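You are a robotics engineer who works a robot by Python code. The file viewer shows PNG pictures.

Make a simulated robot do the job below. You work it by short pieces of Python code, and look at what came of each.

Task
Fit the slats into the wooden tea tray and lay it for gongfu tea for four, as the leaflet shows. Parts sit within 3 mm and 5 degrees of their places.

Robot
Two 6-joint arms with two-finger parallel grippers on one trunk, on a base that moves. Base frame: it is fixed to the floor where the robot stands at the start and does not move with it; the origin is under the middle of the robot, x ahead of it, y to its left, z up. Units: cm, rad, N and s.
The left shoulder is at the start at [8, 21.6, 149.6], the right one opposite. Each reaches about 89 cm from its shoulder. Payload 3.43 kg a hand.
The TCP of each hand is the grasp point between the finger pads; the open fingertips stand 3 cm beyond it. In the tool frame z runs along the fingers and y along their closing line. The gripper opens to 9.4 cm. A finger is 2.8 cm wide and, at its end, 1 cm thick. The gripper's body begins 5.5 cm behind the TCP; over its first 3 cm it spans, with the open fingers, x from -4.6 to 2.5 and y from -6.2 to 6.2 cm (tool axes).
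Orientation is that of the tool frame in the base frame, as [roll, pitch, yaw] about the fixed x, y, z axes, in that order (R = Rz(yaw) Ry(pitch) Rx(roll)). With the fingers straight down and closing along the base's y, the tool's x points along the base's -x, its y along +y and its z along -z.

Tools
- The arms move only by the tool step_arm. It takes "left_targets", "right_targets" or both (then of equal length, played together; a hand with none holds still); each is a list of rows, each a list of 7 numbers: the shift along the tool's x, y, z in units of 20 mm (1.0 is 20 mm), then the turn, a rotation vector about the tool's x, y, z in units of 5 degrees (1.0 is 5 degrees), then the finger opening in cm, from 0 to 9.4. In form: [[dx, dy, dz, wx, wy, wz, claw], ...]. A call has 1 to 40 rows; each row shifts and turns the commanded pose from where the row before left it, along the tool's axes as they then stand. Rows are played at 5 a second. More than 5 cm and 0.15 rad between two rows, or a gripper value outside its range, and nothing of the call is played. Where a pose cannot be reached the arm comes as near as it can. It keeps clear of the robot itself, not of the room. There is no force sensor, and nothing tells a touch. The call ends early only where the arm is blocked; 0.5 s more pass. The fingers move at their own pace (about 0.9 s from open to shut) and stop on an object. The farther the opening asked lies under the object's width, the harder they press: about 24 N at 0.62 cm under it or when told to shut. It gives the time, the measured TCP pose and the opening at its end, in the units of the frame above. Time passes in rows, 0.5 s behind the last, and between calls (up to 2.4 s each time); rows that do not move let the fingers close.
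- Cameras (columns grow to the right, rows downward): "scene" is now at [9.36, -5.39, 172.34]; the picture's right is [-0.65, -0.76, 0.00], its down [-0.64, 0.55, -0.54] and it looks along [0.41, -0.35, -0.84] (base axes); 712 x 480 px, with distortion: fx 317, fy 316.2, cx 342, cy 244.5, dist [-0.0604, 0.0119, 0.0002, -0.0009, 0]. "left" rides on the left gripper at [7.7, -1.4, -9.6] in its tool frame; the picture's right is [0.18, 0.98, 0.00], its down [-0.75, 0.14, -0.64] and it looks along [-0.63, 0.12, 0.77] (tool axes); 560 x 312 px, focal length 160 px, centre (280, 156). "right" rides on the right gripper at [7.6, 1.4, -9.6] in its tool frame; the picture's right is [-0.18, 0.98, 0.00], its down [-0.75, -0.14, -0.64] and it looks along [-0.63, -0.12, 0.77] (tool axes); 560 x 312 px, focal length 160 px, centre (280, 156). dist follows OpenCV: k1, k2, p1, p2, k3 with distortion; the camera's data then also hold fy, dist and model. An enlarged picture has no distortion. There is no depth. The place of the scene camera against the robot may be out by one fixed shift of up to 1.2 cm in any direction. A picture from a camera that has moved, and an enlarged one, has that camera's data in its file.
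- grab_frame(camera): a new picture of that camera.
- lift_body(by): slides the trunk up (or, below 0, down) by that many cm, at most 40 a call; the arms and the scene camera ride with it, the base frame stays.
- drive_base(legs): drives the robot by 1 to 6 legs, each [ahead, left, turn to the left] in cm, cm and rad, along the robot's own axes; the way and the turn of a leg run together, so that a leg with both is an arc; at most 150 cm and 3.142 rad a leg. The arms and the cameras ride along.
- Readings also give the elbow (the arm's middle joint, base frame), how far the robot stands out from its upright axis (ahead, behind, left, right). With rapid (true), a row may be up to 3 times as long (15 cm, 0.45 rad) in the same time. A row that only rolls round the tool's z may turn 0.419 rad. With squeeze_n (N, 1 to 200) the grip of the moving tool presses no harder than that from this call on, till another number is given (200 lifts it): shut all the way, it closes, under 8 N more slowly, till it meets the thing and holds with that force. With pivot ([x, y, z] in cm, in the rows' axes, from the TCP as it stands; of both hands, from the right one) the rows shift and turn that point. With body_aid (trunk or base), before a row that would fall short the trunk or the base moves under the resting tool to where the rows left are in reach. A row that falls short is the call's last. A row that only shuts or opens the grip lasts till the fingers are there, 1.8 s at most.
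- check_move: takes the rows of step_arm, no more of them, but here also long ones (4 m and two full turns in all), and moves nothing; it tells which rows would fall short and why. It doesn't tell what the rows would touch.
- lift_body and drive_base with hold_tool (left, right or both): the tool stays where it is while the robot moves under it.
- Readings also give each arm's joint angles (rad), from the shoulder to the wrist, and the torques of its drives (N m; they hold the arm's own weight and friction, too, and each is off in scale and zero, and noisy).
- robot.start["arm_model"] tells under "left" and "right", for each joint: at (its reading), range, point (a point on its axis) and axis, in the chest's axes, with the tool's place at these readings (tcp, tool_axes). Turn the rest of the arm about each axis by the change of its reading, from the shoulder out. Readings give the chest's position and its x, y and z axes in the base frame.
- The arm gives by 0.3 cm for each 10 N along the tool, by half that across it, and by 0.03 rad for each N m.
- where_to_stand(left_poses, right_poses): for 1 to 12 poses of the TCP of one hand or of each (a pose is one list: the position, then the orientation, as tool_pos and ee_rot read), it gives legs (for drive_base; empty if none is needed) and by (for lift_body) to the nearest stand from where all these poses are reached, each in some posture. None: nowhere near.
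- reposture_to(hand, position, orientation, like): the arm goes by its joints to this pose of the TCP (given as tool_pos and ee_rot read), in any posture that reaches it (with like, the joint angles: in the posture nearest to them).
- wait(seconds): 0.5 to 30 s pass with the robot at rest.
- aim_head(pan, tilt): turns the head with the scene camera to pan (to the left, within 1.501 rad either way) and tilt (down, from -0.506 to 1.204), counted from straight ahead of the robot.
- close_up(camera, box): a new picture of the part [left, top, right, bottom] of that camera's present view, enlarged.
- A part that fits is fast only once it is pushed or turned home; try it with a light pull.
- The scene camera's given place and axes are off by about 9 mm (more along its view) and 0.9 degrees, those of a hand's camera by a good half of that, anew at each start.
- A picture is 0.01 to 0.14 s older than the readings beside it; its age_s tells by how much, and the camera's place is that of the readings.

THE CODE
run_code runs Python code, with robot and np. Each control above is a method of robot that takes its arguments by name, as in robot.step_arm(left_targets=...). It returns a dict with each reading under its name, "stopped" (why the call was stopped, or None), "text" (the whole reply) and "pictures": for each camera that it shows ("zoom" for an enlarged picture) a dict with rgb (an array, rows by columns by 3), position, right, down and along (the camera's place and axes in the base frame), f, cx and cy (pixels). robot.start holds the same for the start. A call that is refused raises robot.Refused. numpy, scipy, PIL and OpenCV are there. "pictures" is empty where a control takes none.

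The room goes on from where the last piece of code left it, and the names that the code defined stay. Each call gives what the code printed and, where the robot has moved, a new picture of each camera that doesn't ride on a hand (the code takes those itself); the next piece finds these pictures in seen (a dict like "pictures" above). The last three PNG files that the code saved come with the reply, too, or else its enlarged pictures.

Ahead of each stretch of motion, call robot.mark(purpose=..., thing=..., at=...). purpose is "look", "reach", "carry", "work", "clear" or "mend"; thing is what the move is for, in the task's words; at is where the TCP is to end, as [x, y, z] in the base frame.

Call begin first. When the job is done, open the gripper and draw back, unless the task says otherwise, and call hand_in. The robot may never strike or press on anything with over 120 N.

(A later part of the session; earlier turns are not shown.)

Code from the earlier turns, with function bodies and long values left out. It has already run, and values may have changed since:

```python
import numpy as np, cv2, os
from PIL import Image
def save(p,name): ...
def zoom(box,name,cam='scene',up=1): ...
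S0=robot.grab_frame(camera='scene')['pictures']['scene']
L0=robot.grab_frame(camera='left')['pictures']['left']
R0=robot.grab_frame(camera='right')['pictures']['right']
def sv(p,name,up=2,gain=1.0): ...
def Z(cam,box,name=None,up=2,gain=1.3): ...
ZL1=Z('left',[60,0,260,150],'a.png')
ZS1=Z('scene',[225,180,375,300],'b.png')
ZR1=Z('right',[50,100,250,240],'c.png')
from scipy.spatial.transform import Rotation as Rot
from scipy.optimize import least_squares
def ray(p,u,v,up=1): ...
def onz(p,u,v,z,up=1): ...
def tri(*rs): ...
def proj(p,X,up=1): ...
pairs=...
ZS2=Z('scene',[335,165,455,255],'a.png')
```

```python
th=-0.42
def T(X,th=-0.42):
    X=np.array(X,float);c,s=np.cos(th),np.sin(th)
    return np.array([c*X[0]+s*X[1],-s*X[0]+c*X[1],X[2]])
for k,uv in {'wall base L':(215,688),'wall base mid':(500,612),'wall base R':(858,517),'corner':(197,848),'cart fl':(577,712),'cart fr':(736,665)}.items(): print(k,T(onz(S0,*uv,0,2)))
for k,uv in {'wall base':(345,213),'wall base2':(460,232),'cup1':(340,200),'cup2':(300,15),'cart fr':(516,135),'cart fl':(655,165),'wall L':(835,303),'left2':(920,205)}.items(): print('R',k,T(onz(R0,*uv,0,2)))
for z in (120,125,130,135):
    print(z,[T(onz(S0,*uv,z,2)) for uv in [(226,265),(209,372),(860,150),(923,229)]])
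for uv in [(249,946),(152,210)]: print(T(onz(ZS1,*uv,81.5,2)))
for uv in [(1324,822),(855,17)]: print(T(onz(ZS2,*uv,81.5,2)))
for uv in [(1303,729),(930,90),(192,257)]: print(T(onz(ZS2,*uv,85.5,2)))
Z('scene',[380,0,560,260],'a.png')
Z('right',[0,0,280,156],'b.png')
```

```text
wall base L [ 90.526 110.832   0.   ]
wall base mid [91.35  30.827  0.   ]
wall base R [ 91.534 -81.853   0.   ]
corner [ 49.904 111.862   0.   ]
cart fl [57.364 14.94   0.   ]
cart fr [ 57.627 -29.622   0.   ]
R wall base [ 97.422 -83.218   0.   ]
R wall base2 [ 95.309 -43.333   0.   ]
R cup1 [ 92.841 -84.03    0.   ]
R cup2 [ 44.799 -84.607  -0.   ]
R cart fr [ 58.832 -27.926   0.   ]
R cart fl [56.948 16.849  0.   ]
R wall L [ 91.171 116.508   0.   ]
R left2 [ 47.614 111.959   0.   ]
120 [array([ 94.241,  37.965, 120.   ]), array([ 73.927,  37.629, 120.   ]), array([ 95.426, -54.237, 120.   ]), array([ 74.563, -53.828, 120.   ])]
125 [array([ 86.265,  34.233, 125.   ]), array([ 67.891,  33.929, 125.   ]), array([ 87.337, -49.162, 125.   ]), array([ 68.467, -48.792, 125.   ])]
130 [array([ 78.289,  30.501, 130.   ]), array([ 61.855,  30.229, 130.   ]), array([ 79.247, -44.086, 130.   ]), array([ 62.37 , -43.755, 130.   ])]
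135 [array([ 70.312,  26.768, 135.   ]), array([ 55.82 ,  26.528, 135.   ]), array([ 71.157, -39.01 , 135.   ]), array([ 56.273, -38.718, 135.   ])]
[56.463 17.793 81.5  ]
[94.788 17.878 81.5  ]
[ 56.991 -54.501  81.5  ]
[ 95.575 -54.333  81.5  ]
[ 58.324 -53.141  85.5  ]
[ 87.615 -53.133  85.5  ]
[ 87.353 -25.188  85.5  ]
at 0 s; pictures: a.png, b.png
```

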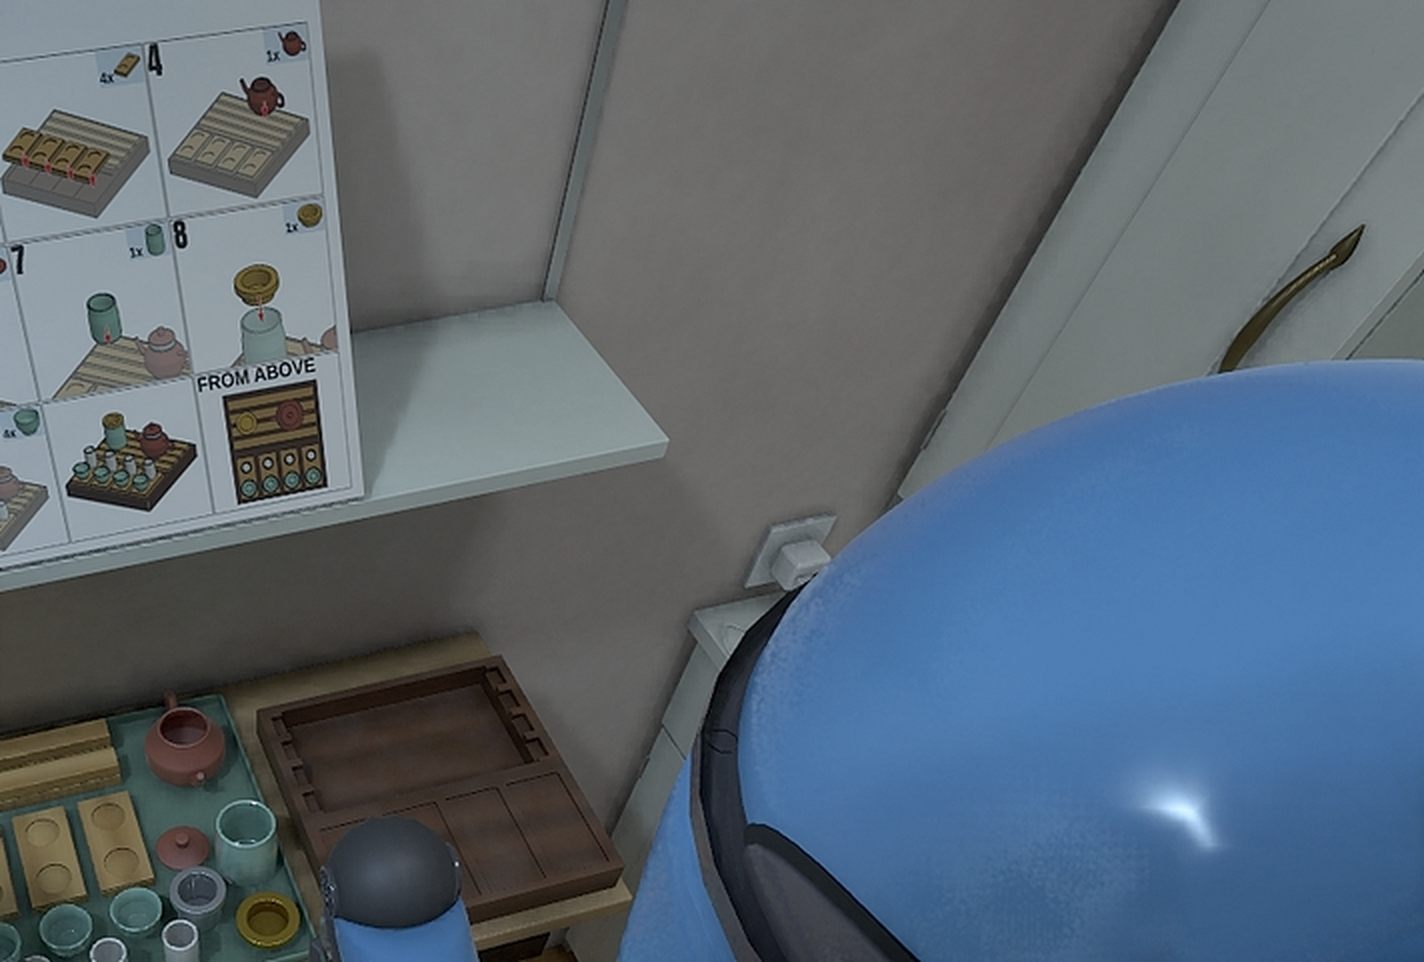

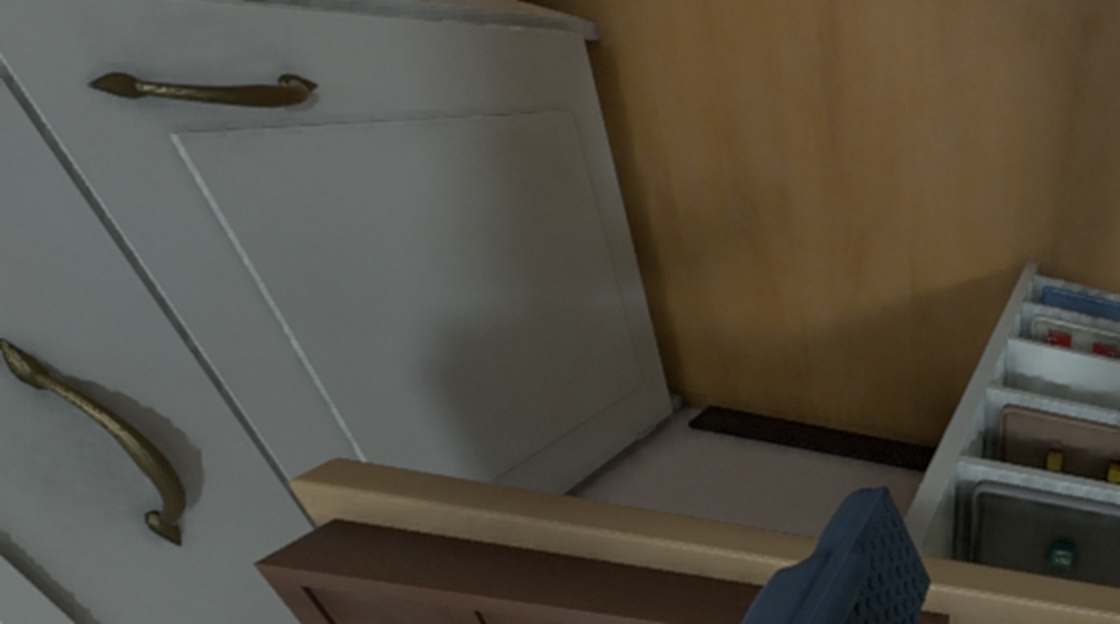

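```python
zt=81.8
for k,uv,z in [('far slat',(177,214),85.6),('',(736,92),85.6),('',(183,257),85.6),('',(746,129),85.6),('near slat',(186,284),85.6),('',(754,157),85.6),('',(194,325),85.6),('',(767,198),85.6),('bottom',(212,368),zt),('',(774,239),zt),
  ('c1',(221,384),83),('',(342,362),83),('',(251,598),83),('',(381,570),83),('c2',(375,350),83),('',(493,325),83),('c3',(527,316),83),('',(644,291),83),('c4',(675,283),83),('',(790,257),83),('',(849,456),83),
  ('pot rim',(917,110),88.8),('',(857,112),88.8),('',(976,106),88.8),('pot belly',(828,168),85.5),('',(1009,150),85.5),('spout',(953,222),89),('pitcher',(1056,328),90.5),('',(989,333),90.5),('',(1123,322),90.5),('lid',(913,385),82.6),('',(853,388),82.6),('',(974,383),82.6),
  ('inf',(946,480),87.5),('',(884,484),87.5),('',(1009,476),87.5),('str',(1106,545),84.8),('',(1036,548),84.8),('',(1176,541),84.8),
  ('a1',(408,709),87.2),('a2',(579,665),87.2),('a3',(745,624),87.2),('a4',(907,580),87.2),('',(867,582),87.2),('',(947,578),87.2),('b1',(317,646),85),('b2',(484,603),85),('b3',(647,563),85),('b4',(807,523),85),('',(749,526),85),('',(866,520),85)]:
    print(k,T(onz(ZS1,*uv,z,2)))
Z('scene',[120,180,240,300],'a.png')
Z('scene',[325,210,445,320],'b.png')
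Z('right',[230,0,400,60],'c.png')
```

```text
far slat [90.45  15.976 85.6  ]
 [90.548 -9.454 85.6  ]
 [87.911 15.968 85.6  ]
 [88.221 -9.405 85.6  ]
near slat [86.357 15.996 85.6  ]
 [86.487 -9.387 85.6  ]
 [83.997 15.895 85.6  ]
 [83.98  -9.417 85.6  ]
bottom [84.561 16.12  81.8  ]
 [84.709 -9.547 81.8  ]
c1 [82.599 15.607 83.   ]
 [82.306 10.365 83.   ]
 [71.242 15.614 83.   ]
 [71.09  10.253 83.   ]
c2 [82.554  8.878 83.   ]
 [82.461  3.649 83.   ]
c3 [82.534  2.112 83.   ]
 [82.453 -3.169 83.   ]
c4 [82.508 -4.596 83.   ]
 [82.507 -9.896 83.   ]
 [71.187 -9.854 83.   ]
pot rim [ 84.326 -16.58   88.8  ]
 [ 84.956 -14.011  88.8  ]
 [ 83.821 -19.14   88.8  ]
pot belly [ 85.002 -12.458  85.5  ]
 [ 83.734 -20.584  85.5  ]
spout [ 77.589 -16.409  89.   ]
pitcher [ 69.857 -18.709  90.5  ]
 [ 70.379 -16.025  90.5  ]
 [ 69.384 -21.416  90.5  ]
lid [ 74.328 -13.495  82.6  ]
 [ 74.911 -10.925  82.6  ]
 [ 73.68  -16.096  82.6  ]
inf [ 65.898 -12.905  87.5  ]
 [ 66.415 -10.445  87.5  ]
 [ 65.368 -15.408  87.5  ]
str [ 62.708 -18.763  84.8  ]
 [ 63.376 -15.959  84.8  ]
 [ 62.084 -21.585  84.8  ]
a1 [61.704  9.619 87.2  ]
a2 [61.772  2.962 87.2  ]
a3 [61.763 -3.624 87.2  ]
a4 [ 61.933 -10.228  87.2  ]
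 [62.288 -8.683 87.2  ]
 [ 61.577 -11.774  87.2  ]
b1 [66.893 12.966 85.   ]
b2 [67.005  6.226 85.   ]
b3 [67.024 -0.476 85.   ]
b4 [67.078 -7.195 85.   ]
 [67.606 -4.866 85.   ]
 [66.537 -9.567 85.   ]
at 0 s; pictures: a.png, b.png, c.png
```

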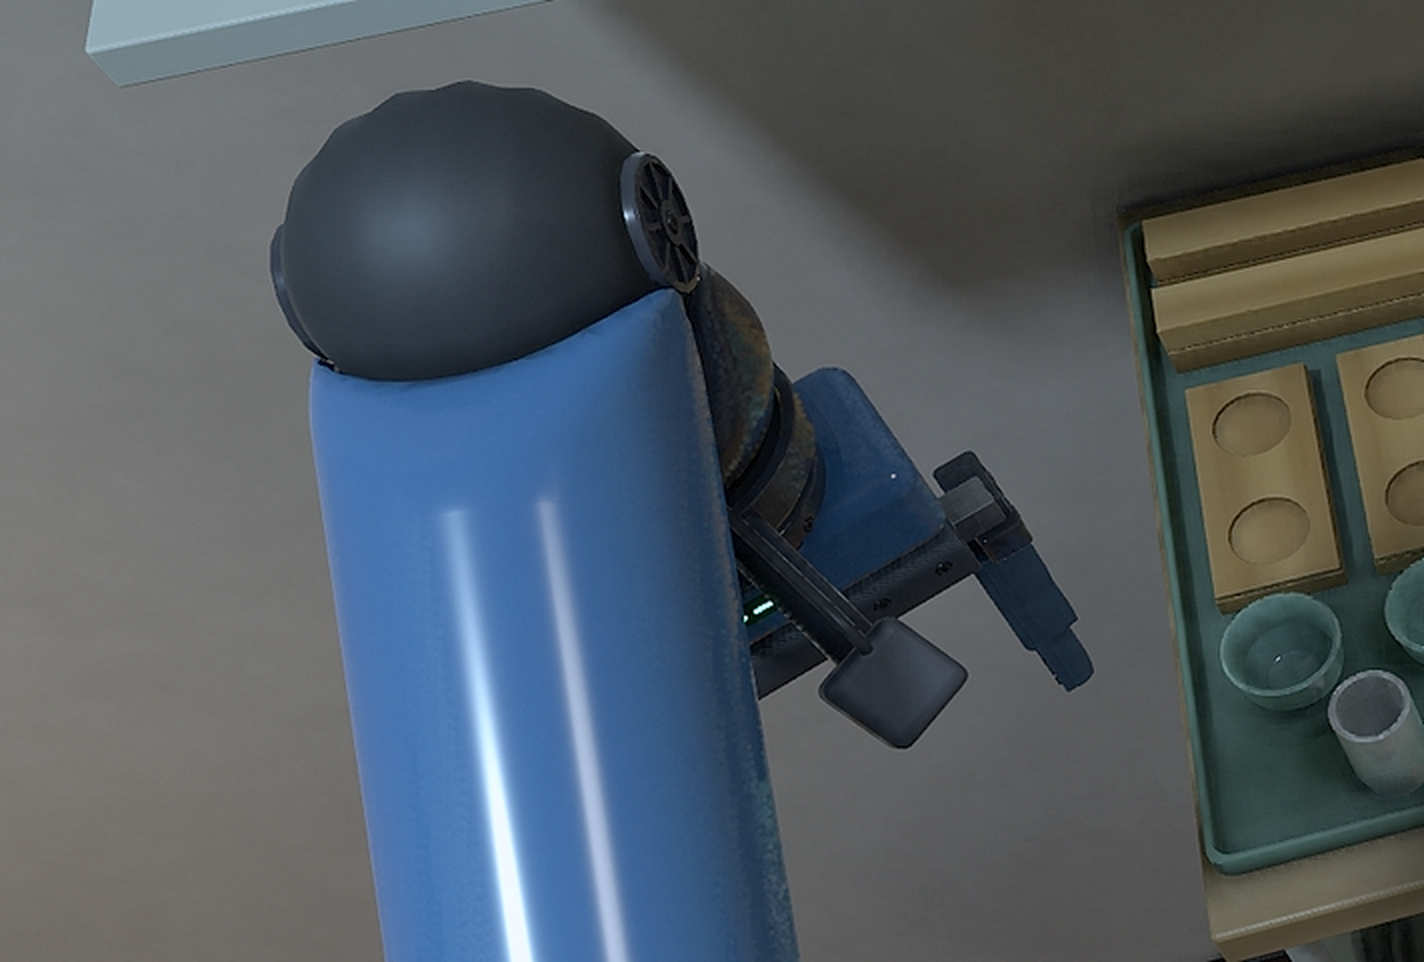

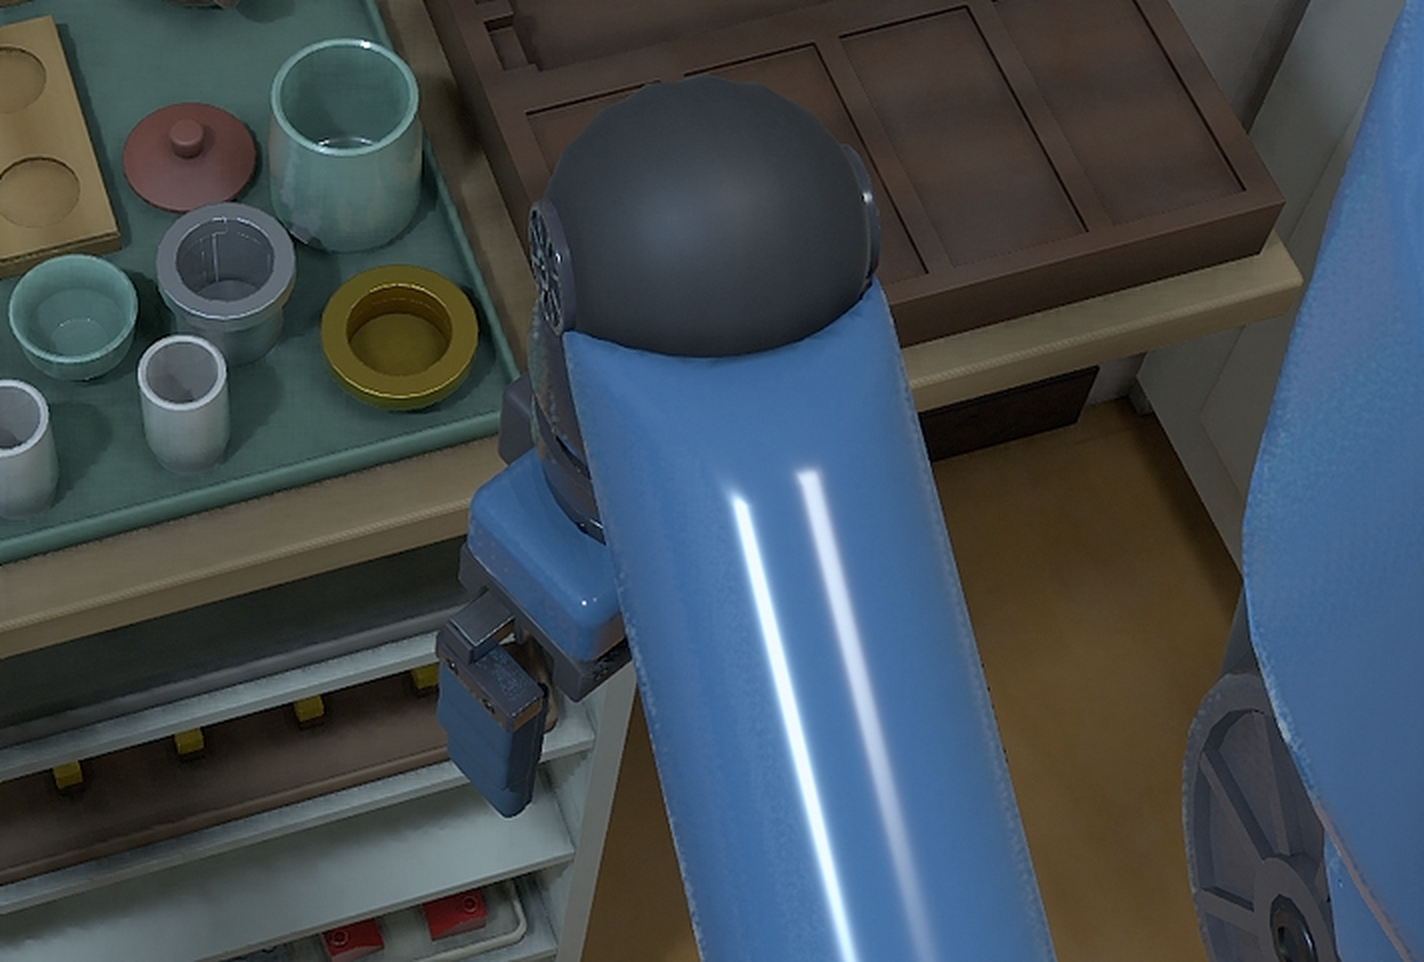

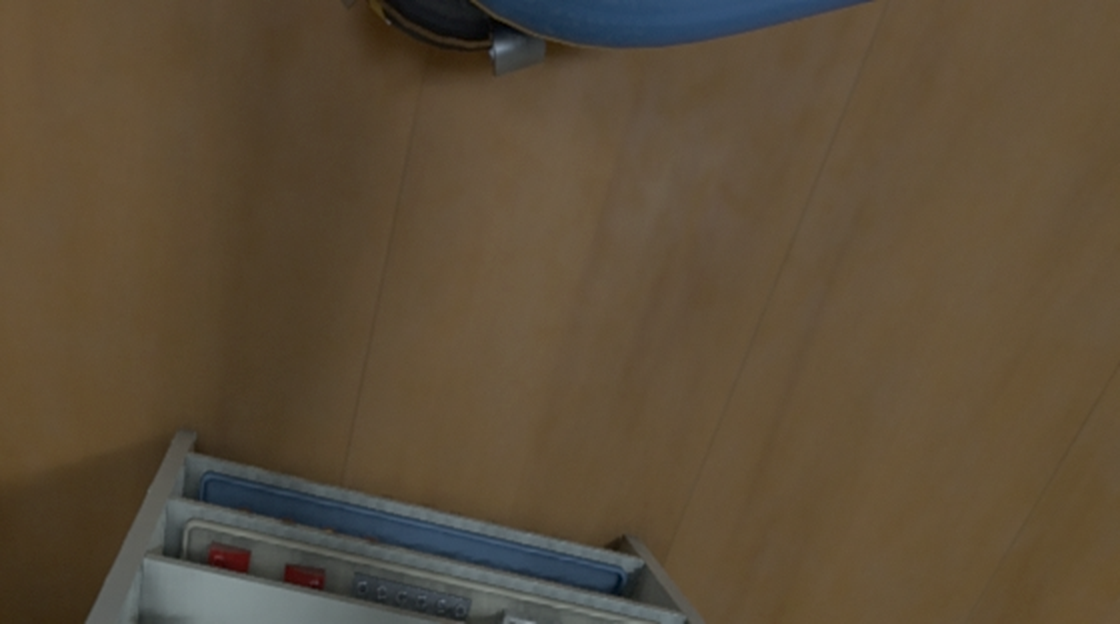

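```python
ZR3=Z('right',[230,0,400,60])
for z in (5,20,35):
    print(z,[onz(ZR3,*uv,z,2).round(1) for uv in [(495,72),(440,48),(620,46),(760,28),(870,2)]])
ZS3=Z('scene',[380,0,560,260])
print('ledge',T(tri(ray(ZS3,692,613,2),ray(ZR1,125,447,2))[0]),tri(ray(ZS3,692,613,2),ray(ZR1,125,447,2))[1])
print('ledge',T(tri(ray(ZS3,689,624,2),ray(ZR1,157,420,2))[0]))
AM=robot.start['arm_model']
def fk(hand,q):
    m=AM[hand]; R=np.eye(3); t=np.zeros(3); pts=[]
    for i in range(7):
        a=np.array(m['axis'][i]);p=np.array(m['point'][i])
        pts.append(R@p+t)
        if np.linalg.norm(a)<.5: continue
        Ri=Rot.from_rotvec(a/np.linalg.norm(a)*(q[i]-m['at'][i])).as_matrix()
        t=R@(p-Ri@p)+t; R=R@Ri
    return R@np.array(m['tcp'])+t, R@np.array(m['tool_axes']).T, np.array(pts)
def ik(hand,p,Rm,q0):
    idx=[0,1,3,4,5,6]; rg=np.array(AM[hand]['range'])[idx]
    def f(x):
        q=np.zeros(7);q[idx]=x
        a,b,_=fk(hand,q)
        return np.r_[a-p,20*Rot.from_matrix(b@Rm.T).as_rotvec()]
    s=least_squares(f,np.clip(np.array(q0)[idx],rg[:,0]+1e-3,rg[:,1]-1e-3),bounds=(rg[:,0],rg[:,1]))
    q=np.zeros(7);q[idx]=s.x
    return q,np.linalg.norm(s.fun)
def Rz(a): return Rot.from_euler('z',a).as_matrix()
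RD=np.diag([-1.,1,-1])
def ori(yaw=0,tilt=0):
    # yaw: direction in which the camera looks (table frame, deg); tilt: fingertips swung that way
    return Rz(np.radians(yaw))@Rot.from_euler('y',-np.radians(tilt)).as_matrix()@RD
print(ori(0,30))
for ch in ([25,-37,138],[27,-37,140],[23,-37,134]):
  print(ch)
  for p,y,t in [((89.2,3.3,85.7),-90,0),((89.2,3.3,90.5),-90,0),((85,-39.2,88.5),-90,0),((68,-18,94),-90,0),((77,13,85),0,0),((65.5,-49,88.5),0,0),((65.5,-29,90),0,0),((79.5,-45,91),-90,0)]:
    q,e=ik('left',np.array(p)-ch,ori(y,t),AM['left']['at']);print(p,q,round(e,2),fk('left',q)[2][3]+ch)
```

```text
5 [array([ 22.2, -19.6,   5. ]), array([ 20.1, -23.4,   5. ]), array([ 22.4, -10.5,   5. ]), array([23.3, -0.6,  5. ]), array([23.4,  7. ,  5. ])]
20 [array([ 22.4, -21.4,  20. ]), array([ 20.7, -24.7,  20. ]), array([ 22.6, -13.6,  20. ]), array([23.4, -5.1, 20. ]), array([23.4,  1.4, 20. ])]
35 [array([ 22.6, -23.2,  35. ]), array([ 21.2, -25.9,  35. ]), array([ 22.8, -16.7,  35. ]), array([23.5, -9.6, 35. ]), array([23.5, -4.2, 35. ])]
ledge [ 93.835 -81.011  79.401] [0.95, 0.95]
ledge [ 94.758 -82.146  76.547]
[[-0.866  0.     0.5  ]
 [ 0.     1.     0.   ]
 [-0.5    0.    -0.866]]
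[25, -37, 138]
(89.2, 3.3, 85.7) [ 0.322  0.806  0.     0.583 -0.    -1.388 -1.893] 0.0 [ 60.208  -6.349 115.594]
(89.2, 3.3, 90.5) [ 0.322  0.751  0.     0.839 -0.    -1.591 -1.893] 0.0 [ 59.009  -6.749 114.063]
(85, -39.2, 88.5) [-0.428  0.668  0.     0.929 -0.    -1.597 -1.142] 0.0 [ 56.04  -25.96  111.861]
(68, -18, 94) [-0.073  0.017  0.     2.049 -0.    -2.007 -1.498] 1.42 [ 37.274 -15.741 101.844]
(77, 13, 85) [ 0.574  0.497  0.     1.114 -0.    -1.611 -0.574] 0.0 [ 50.214  -4.292 107.922]
(65.5, -49, 88.5) [-0.801  0.324  0.     1.493  0.    -1.817  0.801] 0.0 [ 43.445 -26.23  104.839]
(65.5, -29, 90) [-0.395  0.021  0.     1.939 -0.    -1.96   0.395] 0.0 [ 37.091 -17.142 101.861]
(79.5, -45, 91) [-0.566  0.588  0.     1.148  0.    -1.736 -1.005] 0.0 [ 52.553 -27.864 109.926]
[27, -37, 140]
(89.2, 3.3, 85.7) [ 0.333  0.721  0.     0.679 -0.    -1.4   -1.904] 0.0 [ 60.218  -6.702 115.247]
(89.2, 3.3, 90.5) [ 0.333  0.675  0.     0.916 -0.    -1.591 -1.904] 0.0 [ 59.121  -7.082 114.051]
(85, -39.2, 88.5) [-0.443  0.602  0.     0.983 -0.    -1.585 -1.127] 0.0 [ 56.275 -25.543 112.25 ]
(68, -18, 94) [-0.077 -0.03   0.     2.054 -0.    -2.007 -1.493] 0.41 [ 37.593 -15.629 103.682]
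(77, 13, 85) [ 0.595  0.445  0.     1.135 -0.    -1.58  -0.595] 0.0 [ 50.664  -4.81  108.904]
(65.5, -49, 88.5) [-0.833  0.278  0.     1.496  0.    -1.775  0.833] 0.0 [ 44.078 -25.433 106.192]
(65.5, -29, 90) [-0.418 -0.042  0.     1.945 -0.    -1.903  0.418] 0.0 [ 36.963 -16.308 103.652]
(79.5, -45, 91) [-0.586  0.529  0.     1.186  0.    -1.715 -0.985] 0.0 [ 52.881 -27.312 110.603]
[23, -37, 134]
(89.2, 3.3, 85.7) [ 0.311  0.866  0.     0.594 -0.    -1.46  -1.882] 0.0 [ 59.542  -6.231 113.372]
(89.2, 3.3, 90.5) [ 0.311  0.829  0.     0.818 -0.    -1.647 -1.882] 0.0 [ 58.791  -6.474 112.269]
(85, -39.2, 88.5) [-0.414  0.735  0.     0.932 -0.    -1.667 -1.156] 0.0 [ 55.744 -26.32  109.627]
(68, -18, 94) [-0.069  0.061  0.     2.091 -0.    -2.007 -1.502] 3.46 [ 36.859 -15.833  98.068]
(77, 13, 85) [ 0.553  0.551  0.     1.149 -0.    -1.7   -0.553] 0.0 [ 49.797  -3.798 105.079]
(65.5, -49, 88.5) [-0.772  0.384  0.     1.53   0.    -1.914  0.772] 0.0 [ 43.169 -27.281 101.801]
(65.5, -29, 90) [-0.375  0.074  0.     1.984 -0.    -2.007  0.375] 1.25 [ 36.913 -17.759  98.151]
(79.5, -45, 91) [-0.547  0.658  0.     1.151  0.    -1.809 -1.024] 0.0 [ 52.405 -28.48  107.607]
at 0 s; pictures: 022_zoom.png, 023_zoom.png
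```

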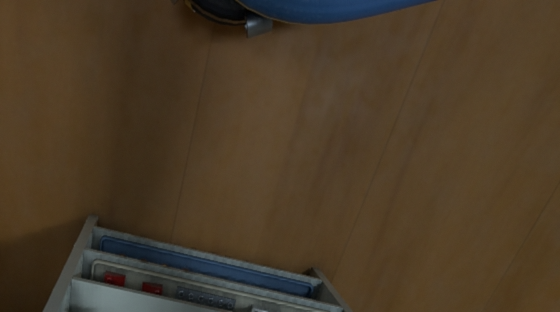

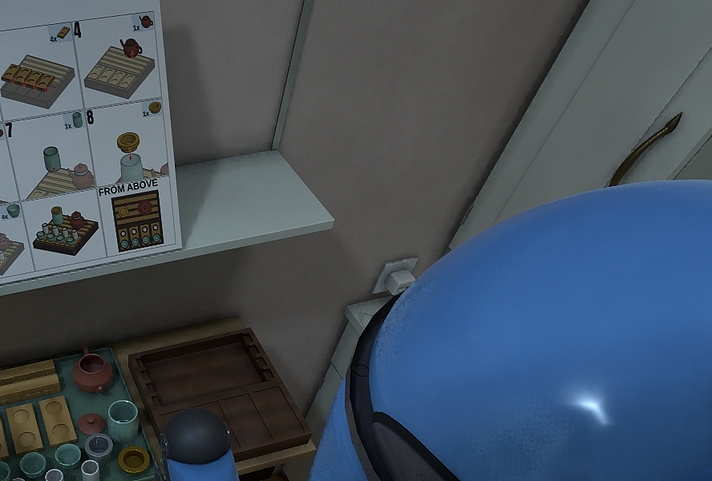

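```python
import time, pickle
TH=-0.42
RT=Rz(TH)          # table frame -> base frame
def B(X): return RT@np.array(X,float)
DIM={'scene':(712,480),'left':(560,312),'right':(560,312)}
VIEWS={}
def shot(cam,name,pts=None,box=None,scale=6):
    """mosaic of enlarged pictures as one pinhole picture; pose in the table frame"""
    fr=robot.grab_frame(camera=cam); p=fr['pictures'][cam]; W,H=DIM[cam]
    if pts is not None:
        uv=proj(p,np.array([B(x) for x in pts])); box=[uv[:,0].min(),uv[:,1].min(),uv[:,0].max(),uv[:,1].max()]
    if box is None: box=[0,0,W,H]
    box=[max(0,box[0]),max(0,box[1]),min(W,box[2]),min(H,box[3])]
    tw,thh=W/scale,H/scale
    nx=max(1,int(np.ceil((box[2]-box[0]-tw)/(tw*0.88)))+1); ny=max(1,int(np.ceil((box[3]-box[1]-thh)/(thh*0.88)))+1)
    xs=np.linspace(box[0],box[2]-tw,nx) if nx>1 else [np.clip((box[0]+box[2]-tw)/2,0,W-tw)]
    ys=np.linspace(box[1],box[3]-thh,ny) if ny>1 else [np.clip((box[1]+box[3]-thh)/2,0,H-thh)]
    tiles=[robot.close_up(camera=cam,box=[float(x),float(y),float(x+tw),float(y+thh)])['pictures']['zoom'] for y in ys for x in xs]
    F=p['f']*scale
    x0=min(-t['cx']/t['f'] for t in tiles);x1=max((t['rgb'].shape[1]-t['cx'])/t['f'] for t in tiles)
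    y0=min(-t['cy']/t['f'] for t in tiles);y1=max((t['rgb'].shape[0]-t['cy'])/t['f'] for t in tiles)
    w,h=int((x1-x0)*F),int((y1-y0)*F);cx,cy=-x0*F-0.5,-y0*F-0.5
    acc=np.zeros((h,w,3),np.float32);wt=np.zeros((h,w),np.float32)
    for t in tiles:
        s=F/t['f'];M=np.array([[s,0,cx-s*(t['cx']-0.5)],[0,s,cy-s*(t['cy']-0.5)]])
        hh,ww=t['rgb'].shape[:2]
        m=np.minimum.outer(np.minimum(np.arange(hh),np.arange(hh)[::-1]),np.minimum(np.arange(ww),np.arange(ww)[::-1])).astype(np.float32).clip(0,30)
        mm=cv2.warpAffine(m,M,(w,h));acc+=cv2.warpAffine(t['rgb'].astype(np.float32),M,(w,h),flags=cv2.INTER_CUBIC,borderMode=cv2.BORDER_REPLICATE)*mm[...,None];wt+=mm
    img=(acc/np.maximum(wt,1e-3)[...,None]).clip(0,255).astype(np.uint8)
    t=tiles[0]; Rc=RT.T@np.stack([t['right'],t['down'],t['along']],1); U,_,Vt=np.linalg.svd(Rc)
    v=dict(rgb=img,cam=cam,name=name,f=F,cx=cx,cy=cy,p0=RT.T@np.array(t['position']),R0=U@Vt,st={k:x for k,x in fr.items() if k not in('pictures','text')})
    VIEWS[name]=v; return v
t0=time.time()
v=shot('scene','s0',pts=[(55,20,82),(96,20,82),(96,-56,82),(55,-56,82),(88,-17,92)]);print(v['rgb'].shape,time.time()-t0,v['st'].keys())
v=shot('scene','s0shelf',box=[95,0,470,195]);print(v['rgb'].shape,time.time()-t0)
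v=shot('left','l0',box=[0,0,340,230]);print(v['rgb'].shape,time.time()-t0)
v=shot('right','r0',box=[60,95,420,240]);print(v['rgb'].shape,time.time()-t0)
sv(VIEWS['s0'],'a.png',1,1.3);sv(VIEWS['l0'],'b.png',0.8,1.3)
```

```text
(850, 1437, 3) 10.057698726654053 dict_keys(['stopped', 'taken'])
(1265, 2410, 3) 28.5632221698761
(1379, 2039, 3) 54.70976758003235
(870, 2159, 3) 69.50081610679626
at 0 s; pictures: a.png, b.png
```

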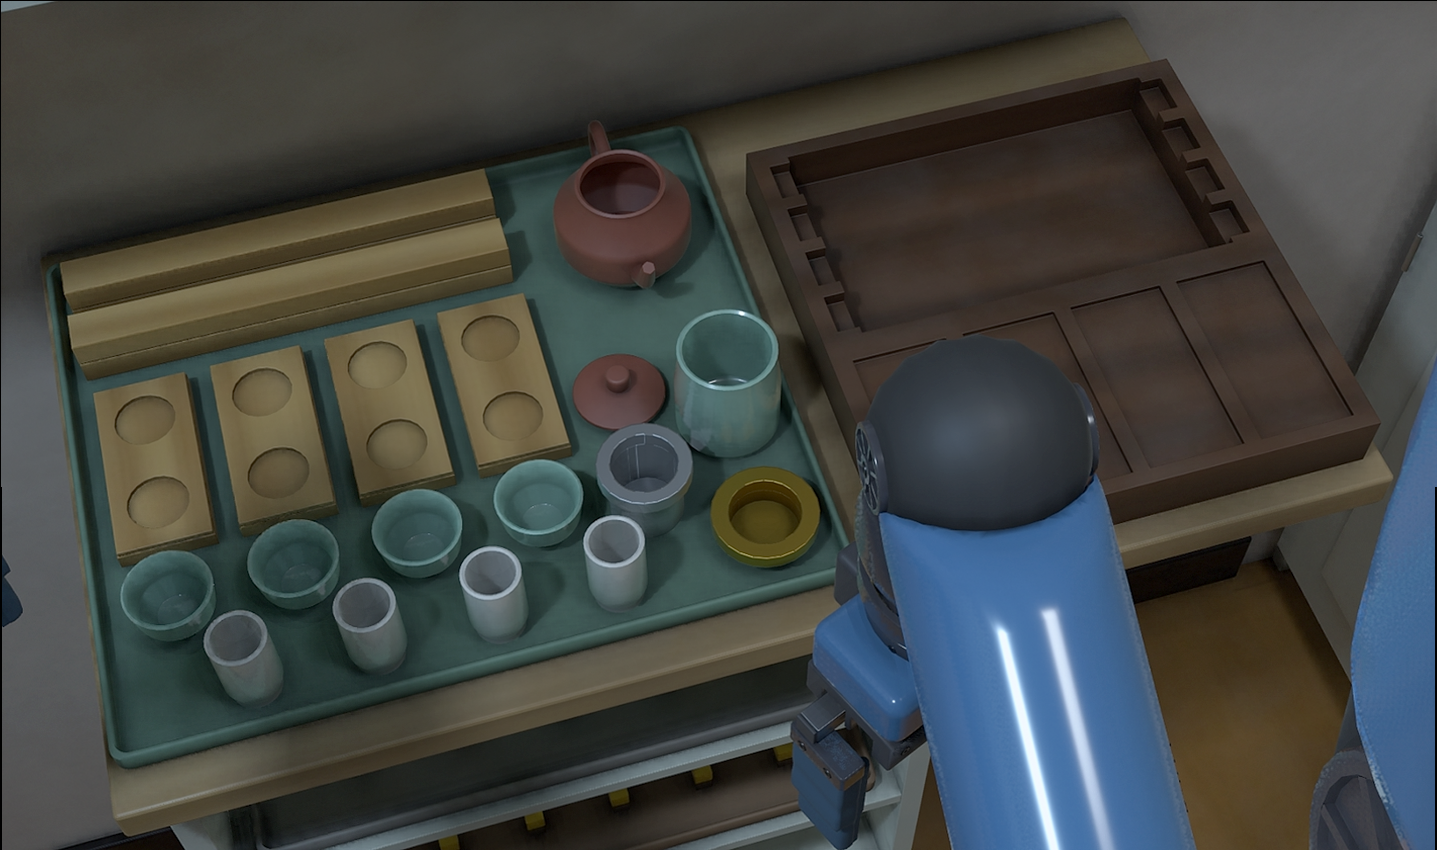

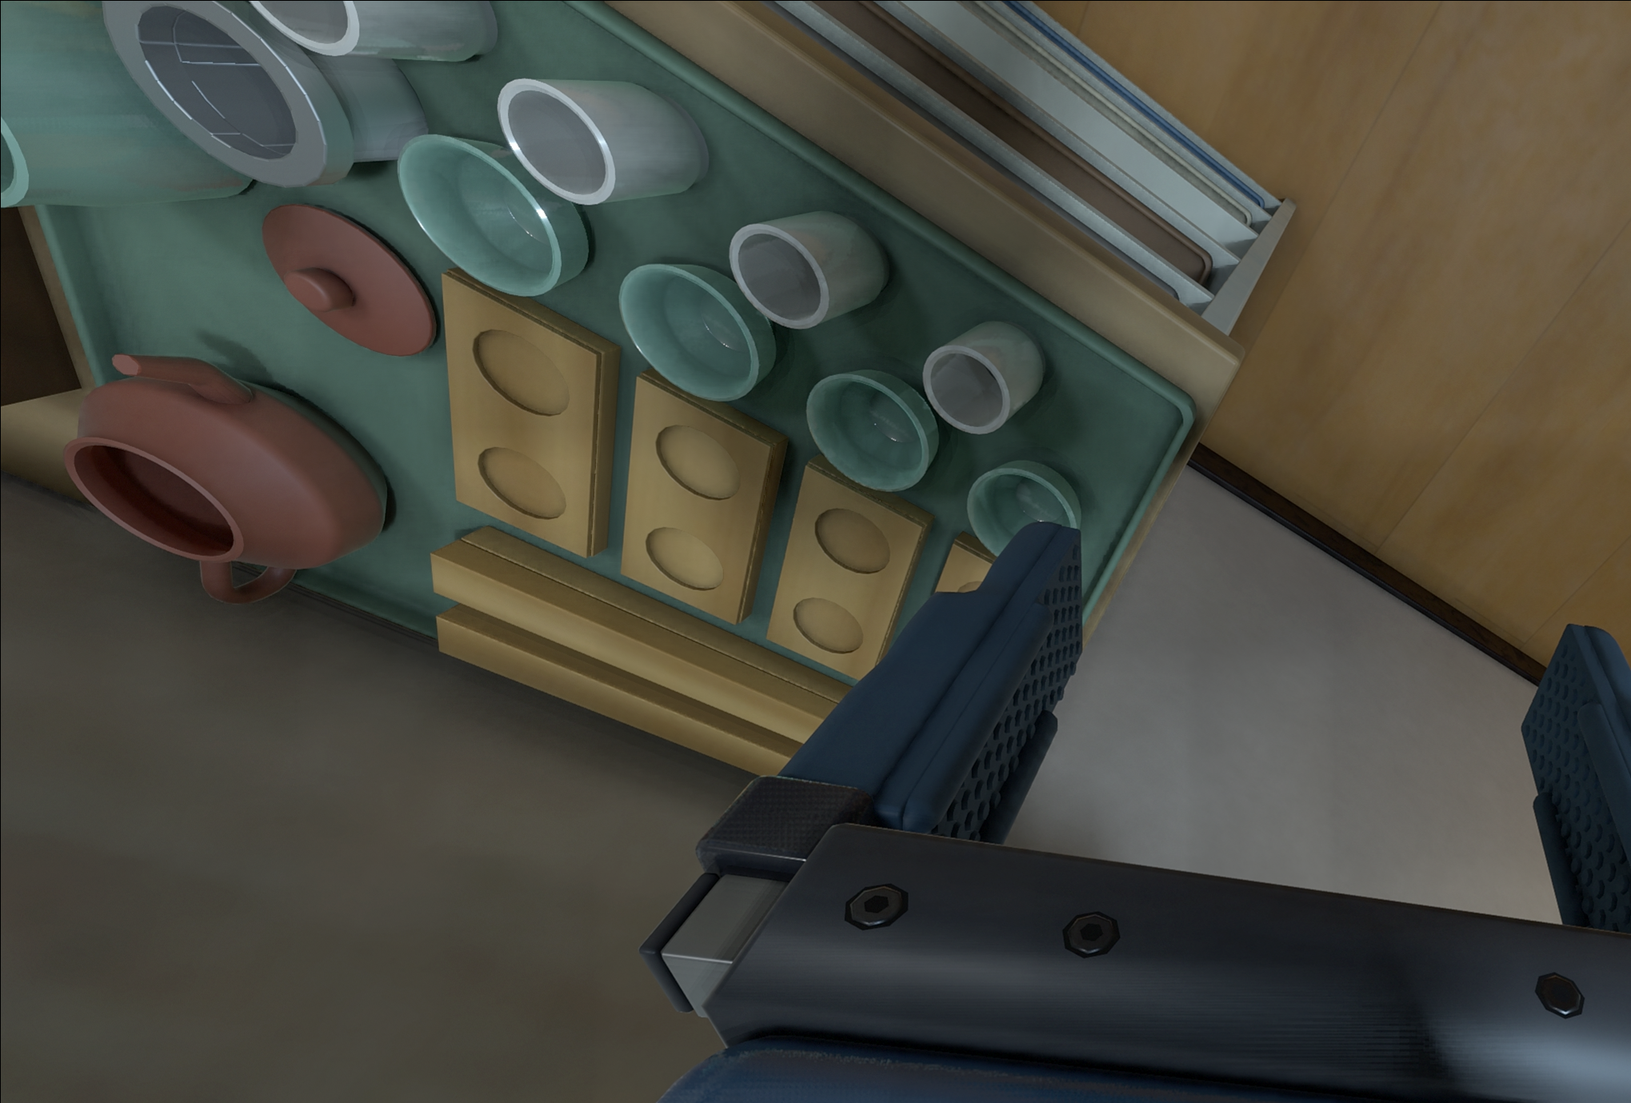

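```python
ST=dict(robot.start); LOG=[]
def meas(hand='left',st=None):
    st=st or ST
    return RT.T@np.array(st[hand+'_tool_pos']), RT.T@Rot.from_euler('xyz',st[hand+'_ee_rot']).as_matrix()
CMD={'p':meas()[0],'R':meas()[1],'g':9.4}
def upd(r):
    global ST
    ST={k:v for k,v in r.items() if k!='pictures'}; LOG.append(ST)
def plan(wps,vmax=3.2,wmax=0.13,blend=0.0,ease=True,vend=None):
    """wps: list of (p,R,g) in the table frame -> rows, poses.  Corners are rounded by blend cm."""
    P=[CMD['p']];Rs=[CMD['R']];G=[CMD['g']]
    for w in wps:
        P.append(np.array(w[0],float) if w[0] is not None else P[-1]);Rs.append(w[1] if w[1] is not None else Rs[-1]);G.append(w[2] if len(w)>2 and w[2] is not None else G[-1])
    n=len(P);L=[np.linalg.norm(P[i+1]-P[i]) for i in range(n-1)]
    def at(i,s):
        return P[i]+(P[i+1]-P[i])*s, Rs[i]@Rot.from_rotvec(Rot.from_matrix(Rs[i].T@Rs[i+1]).as_rotvec()*s).as_matrix(), G[i]+(G[i+1]-G[i])*s
    D=[]
    for i in range(n-1):
        for s in np.linspace(0,1,120,endpoint=False):
            p,R,g=at(i,s)
            for j in (i,i+1):
                if 0<j<n-1 and blend>0 and min(L[j-1],L[j])>1e-6:
                    b=min(blend,L[j-1]*0.5,L[j]*0.5); d=(s*L[i] if j==i else -(1-s)*L[i])
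                    if abs(d)<b:
                        t=(d+b)/(2*b);A=P[j]-(P[j]-P[j-1])/L[j-1]*b;C=P[j]+(P[j+1]-P[j])/L[j]*b
                        p=(1-t)**2*A+2*t*(1-t)*P[j]+t*t*C
            D.append((p,R,g))
    D.append((P[-1],Rs[-1],G[-1]))
    dp=np.array([D[k+1][0]-D[k][0] for k in range(len(D)-1)]);ds=np.linalg.norm(dp,axis=1)
    dw=np.array([np.linalg.norm(Rot.from_matrix(D[k][1].T@D[k+1][1]).as_rotvec()) for k in range(len(D)-1)])
    e=np.maximum(np.maximum(ds,dw*vmax/wmax),1e-5);S=np.r_[0,np.cumsum(e)];Sm=(S[1:]+S[:-1])/2
    v=np.full(len(e),vmax,float);acc=0.8
    for k in range(1,len(e)):
        if ds[k]>1e-6 and ds[k-1]>1e-6:
            a=np.arccos(np.clip(dp[k]@dp[k-1]/ds[k]/ds[k-1],-1,1))
            if a>1e-3: v[k]=min(v[k],max(0.7,np.sqrt(acc*ds[k]/a)))
    if ease: v[0]=min(v[0],0.5);v[-1]=min(v[-1],vend or 0.3)
    for k in range(1,len(v)): v[k]=min(v[k],np.sqrt(v[k-1]**2+2*acc*e[k]))
    for k in range(len(v)-2,-1,-1): v[k]=min(v[k],np.sqrt(v[k+1]**2+2*acc*0.6*e[k]))
    tt=np.r_[0,np.cumsum(e/v)];N=max(1,int(np.ceil(tt[-1])))
    rows=[];poses=[];p,R=P[0],Rs[0]
    for t in np.linspace(0,tt[-1],N+1)[1:]:
        x=np.interp(t,tt,np.arange(len(D)));k=min(int(x),len(D)-2);fr=x-k
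        p2=D[k][0]*(1-fr)+D[k+1][0]*fr;R2=D[k][1]@Rot.from_rotvec(Rot.from_matrix(D[k][1].T@D[k+1][1]).as_rotvec()*fr).as_matrix();g=D[k][2]*(1-fr)+D[k+1][2]*fr
        rows.append([*map(float,R.T@(p2-p)/2),*map(float,np.degrees(Rot.from_matrix(R.T@R2).as_rotvec())/5),float(np.clip(g,0,9.4))]);p,R=p2,R2;poses.append((p,R,g))
    return rows,poses
def report():
    p,R=meas();print('t',ST['t'],'stopped',ST['stopped'],'tcp',p,'err',p-CMD['p'],'rot err deg',np.degrees(Rot.from_matrix(R@CMD['R'].T).as_rotvec()),'grip',ST['left_grip_width'],'chest',RT.T@np.array(ST['chest position']));print('  q',ST['left_joint angles'],'tau',ST['left_joint torques'])
def go(wps,sq=None,dry=False,tail=None,**kw):
    rows,poses=plan(wps,**kw)
    if tail:
        for g in tail: rows.append([0,0,0,0,0,0,g]);poses.append((poses[-1][0],poses[-1][1],g))
    if dry: print(len(rows),robot.check_move(left_targets=rows[:40])['text']);return poses
    for i in range(0,len(rows),40):
        a={'squeeze_n':sq} if sq else {}
        r=robot.step_arm(left_targets=rows[i:i+40],**a);upd(r)
        k=min(i+40,len(rows))-1;CMD.update(p=poses[k][0],R=poses[k][1],g=poses[k][2])
        if r['stopped']: print(r['text']);break
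    report();return r
pr=RT.T@np.array([37,38,102.6]);Rr=RT.T@ori(-90,0)
ps=go([(pr,Rr,9.4)],dry=True,vmax=4.2,wmax=0.14)
```

```text
19 left hand would fall short: row 3, 4, 5, 6, 7, 8, 9, 10, 11, 13 (row 3: joint 5 at its end (1 is at the shoulder); short by 0.7 cm and 0.017 rad; another posture of the arm reaches the last pose; with body_aid the robot looks for a place from which the rows are in reach)
at 0 s; pictures: scene
```

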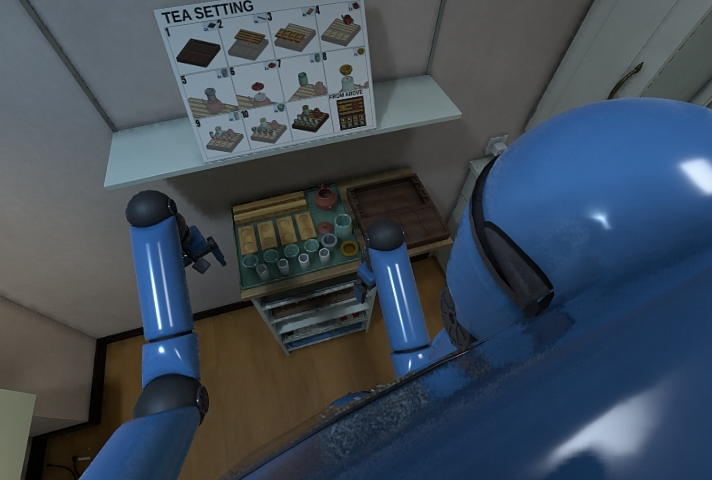

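```python
pr=RT.T@np.array([37,38,101.6]);pm=RT.T@np.array([48,18,102.5])
wp=[(pm,RT.T@ori(-45,0),9.4),(pr,Rr,9.4)]
rows,ps=plan(wp,vmax=4.2,wmax=0.14,blend=10)
c=robot.check_move(left_targets=rows)['text'];print(c)
if 'short' not in c or 'no row' in c.lower():
    robot.mark(purpose='reach',thing='slat',at=[37,38,101.6])
    go(wp,vmax=4.2,wmax=0.14,blend=10)
```

```text
every row is in reach
t 4.0 stopped None tcp [ 18.219  49.819 101.66 ] err [-0.07   0.034  0.06 ] rot err deg [-0.008  0.159  0.126] grip 9.41 chest [ -0.045  -0.097 149.6  ]
  q [0.515, -0.031, 0.0, 2.0, -0.003, -1.969, -2.084] tau [0.1, 5.46, 0.7, 6.33, -0.22, -0.07, 0.08]
at 4 s; pictures: scene
```

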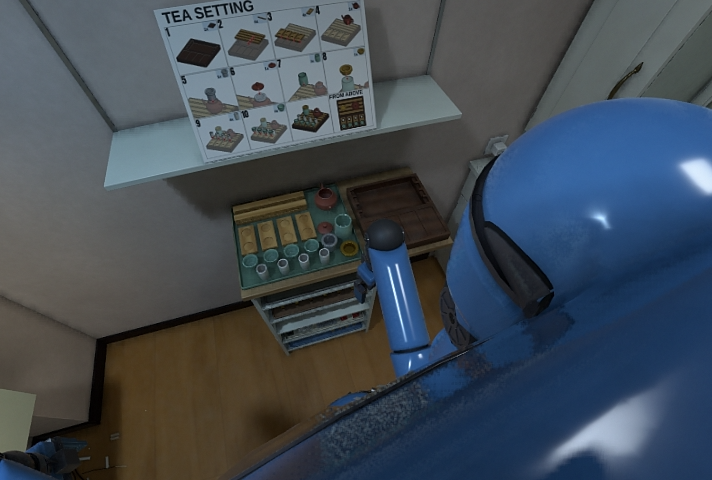

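```python
D=B([28.5,-35,0]);w=TH
vv=Rz(-w/2)@D/(np.sin(w/2)/(w/2));print(vv)
robot.mark(purpose='reach',thing='slat',at=[float(x) for x in B([65.5,3,101.6])])
r=robot.drive_base(legs=[[float(vv[0]),float(vv[1]),w]]);upd(r);print(r['text'])
print(meas()[0],meas('right')[0],RT.T@np.array(ST['chest position']))
robot.mark(purpose='look',thing='tea tray and parts',at=[float(x) for x in ST['left_tool_pos']])
r=robot.aim_head(pan=0.25,tilt=1.0);upd(r)
```

```text
[ 20.73  -40.469   0.   ]
t: 7.3
left_tool_pos: [60.85, -24.25, 101.78]
left_ee_rot: [-3.138, -0.001, 1.153]
left_grip_width: 9.41
left_joint angles: [0.515, -0.031, 0.0, 2.002, -0.003, -1.97, -2.082]
left_joint torques: [-0.18, 5.62, 0.84, 6.55, -0.19, -0.06, 0.02]
left_elbow: [30.46, -27.3, 113.2]
right_tool_pos: [26.73, -87.34, 99.86]
right_ee_rot: [3.139, -0.002, 2.717]
right_grip_width: 9.4
right_joint angles: [0.473, -0.232, 0.0, 2.142, 0.0, -1.908, -0.473]
right_joint torques: [1.16, 4.34, 0.24, 7.36, -0.21, -0.18, 0.11]
right_elbow: [7.35, -63.16, 113.42]
trunk travel left (down, up): [-82.7, 1.3]
robot x, y, heading: [11.65, -43.37, -0.423]
stands out: [43.2, 37.4, 48.3, 39.9]
chest position: [11.59, -43.86, 149.45]
chest axes: [[0.9121, -0.4101, -0.0007], [0.4101, 0.9121, 0.0012], [0.0002, -0.0014, 1.0]]
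head pan, tilt: [-0.705, 1.0]
[ 65.45   2.67 101.78] [ 60.021 -68.85   99.86 ] [ 28.467 -35.322 149.45 ]
at 9 s; pictures: scene
```

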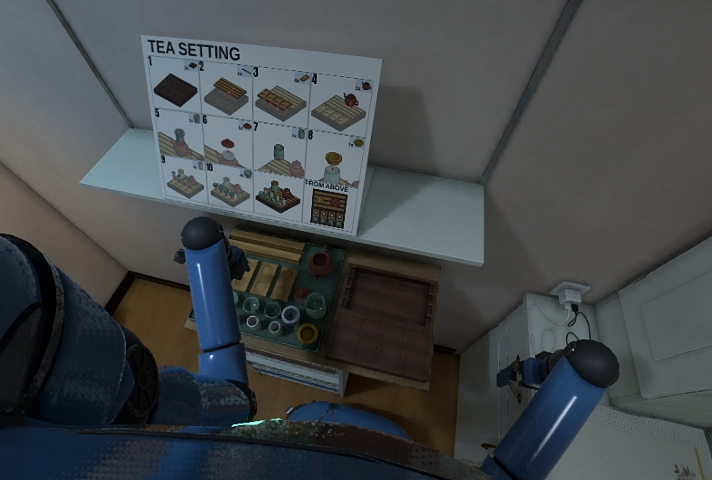

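```python
TABLE=[(55,20,82),(96,20,82),(96,-56,82),(55,-56,82),(88,-17,92)]
v=shot('scene','s1',pts=TABLE);print(v['rgb'].shape)
v=shot('scene','s1shelf',box=[70,25,500,275]);print(v['rgb'].shape)
v=shot('left','l1');print(v['rgb'].shape)
sv(VIEWS['s1'],'a.png',1,1.4);sv(VIEWS['l1'],'b.png',0.55,1.3);sv(VIEWS['s1shelf'],'c.png',0.6,1.3)
CMD.update(p=meas()[0],R=meas()[1])
```

```text
(1106, 1692, 3)
(1603, 2745, 3)
(1871, 3358, 3)
at 9 s; pictures: a.png, b.png, c.png
```

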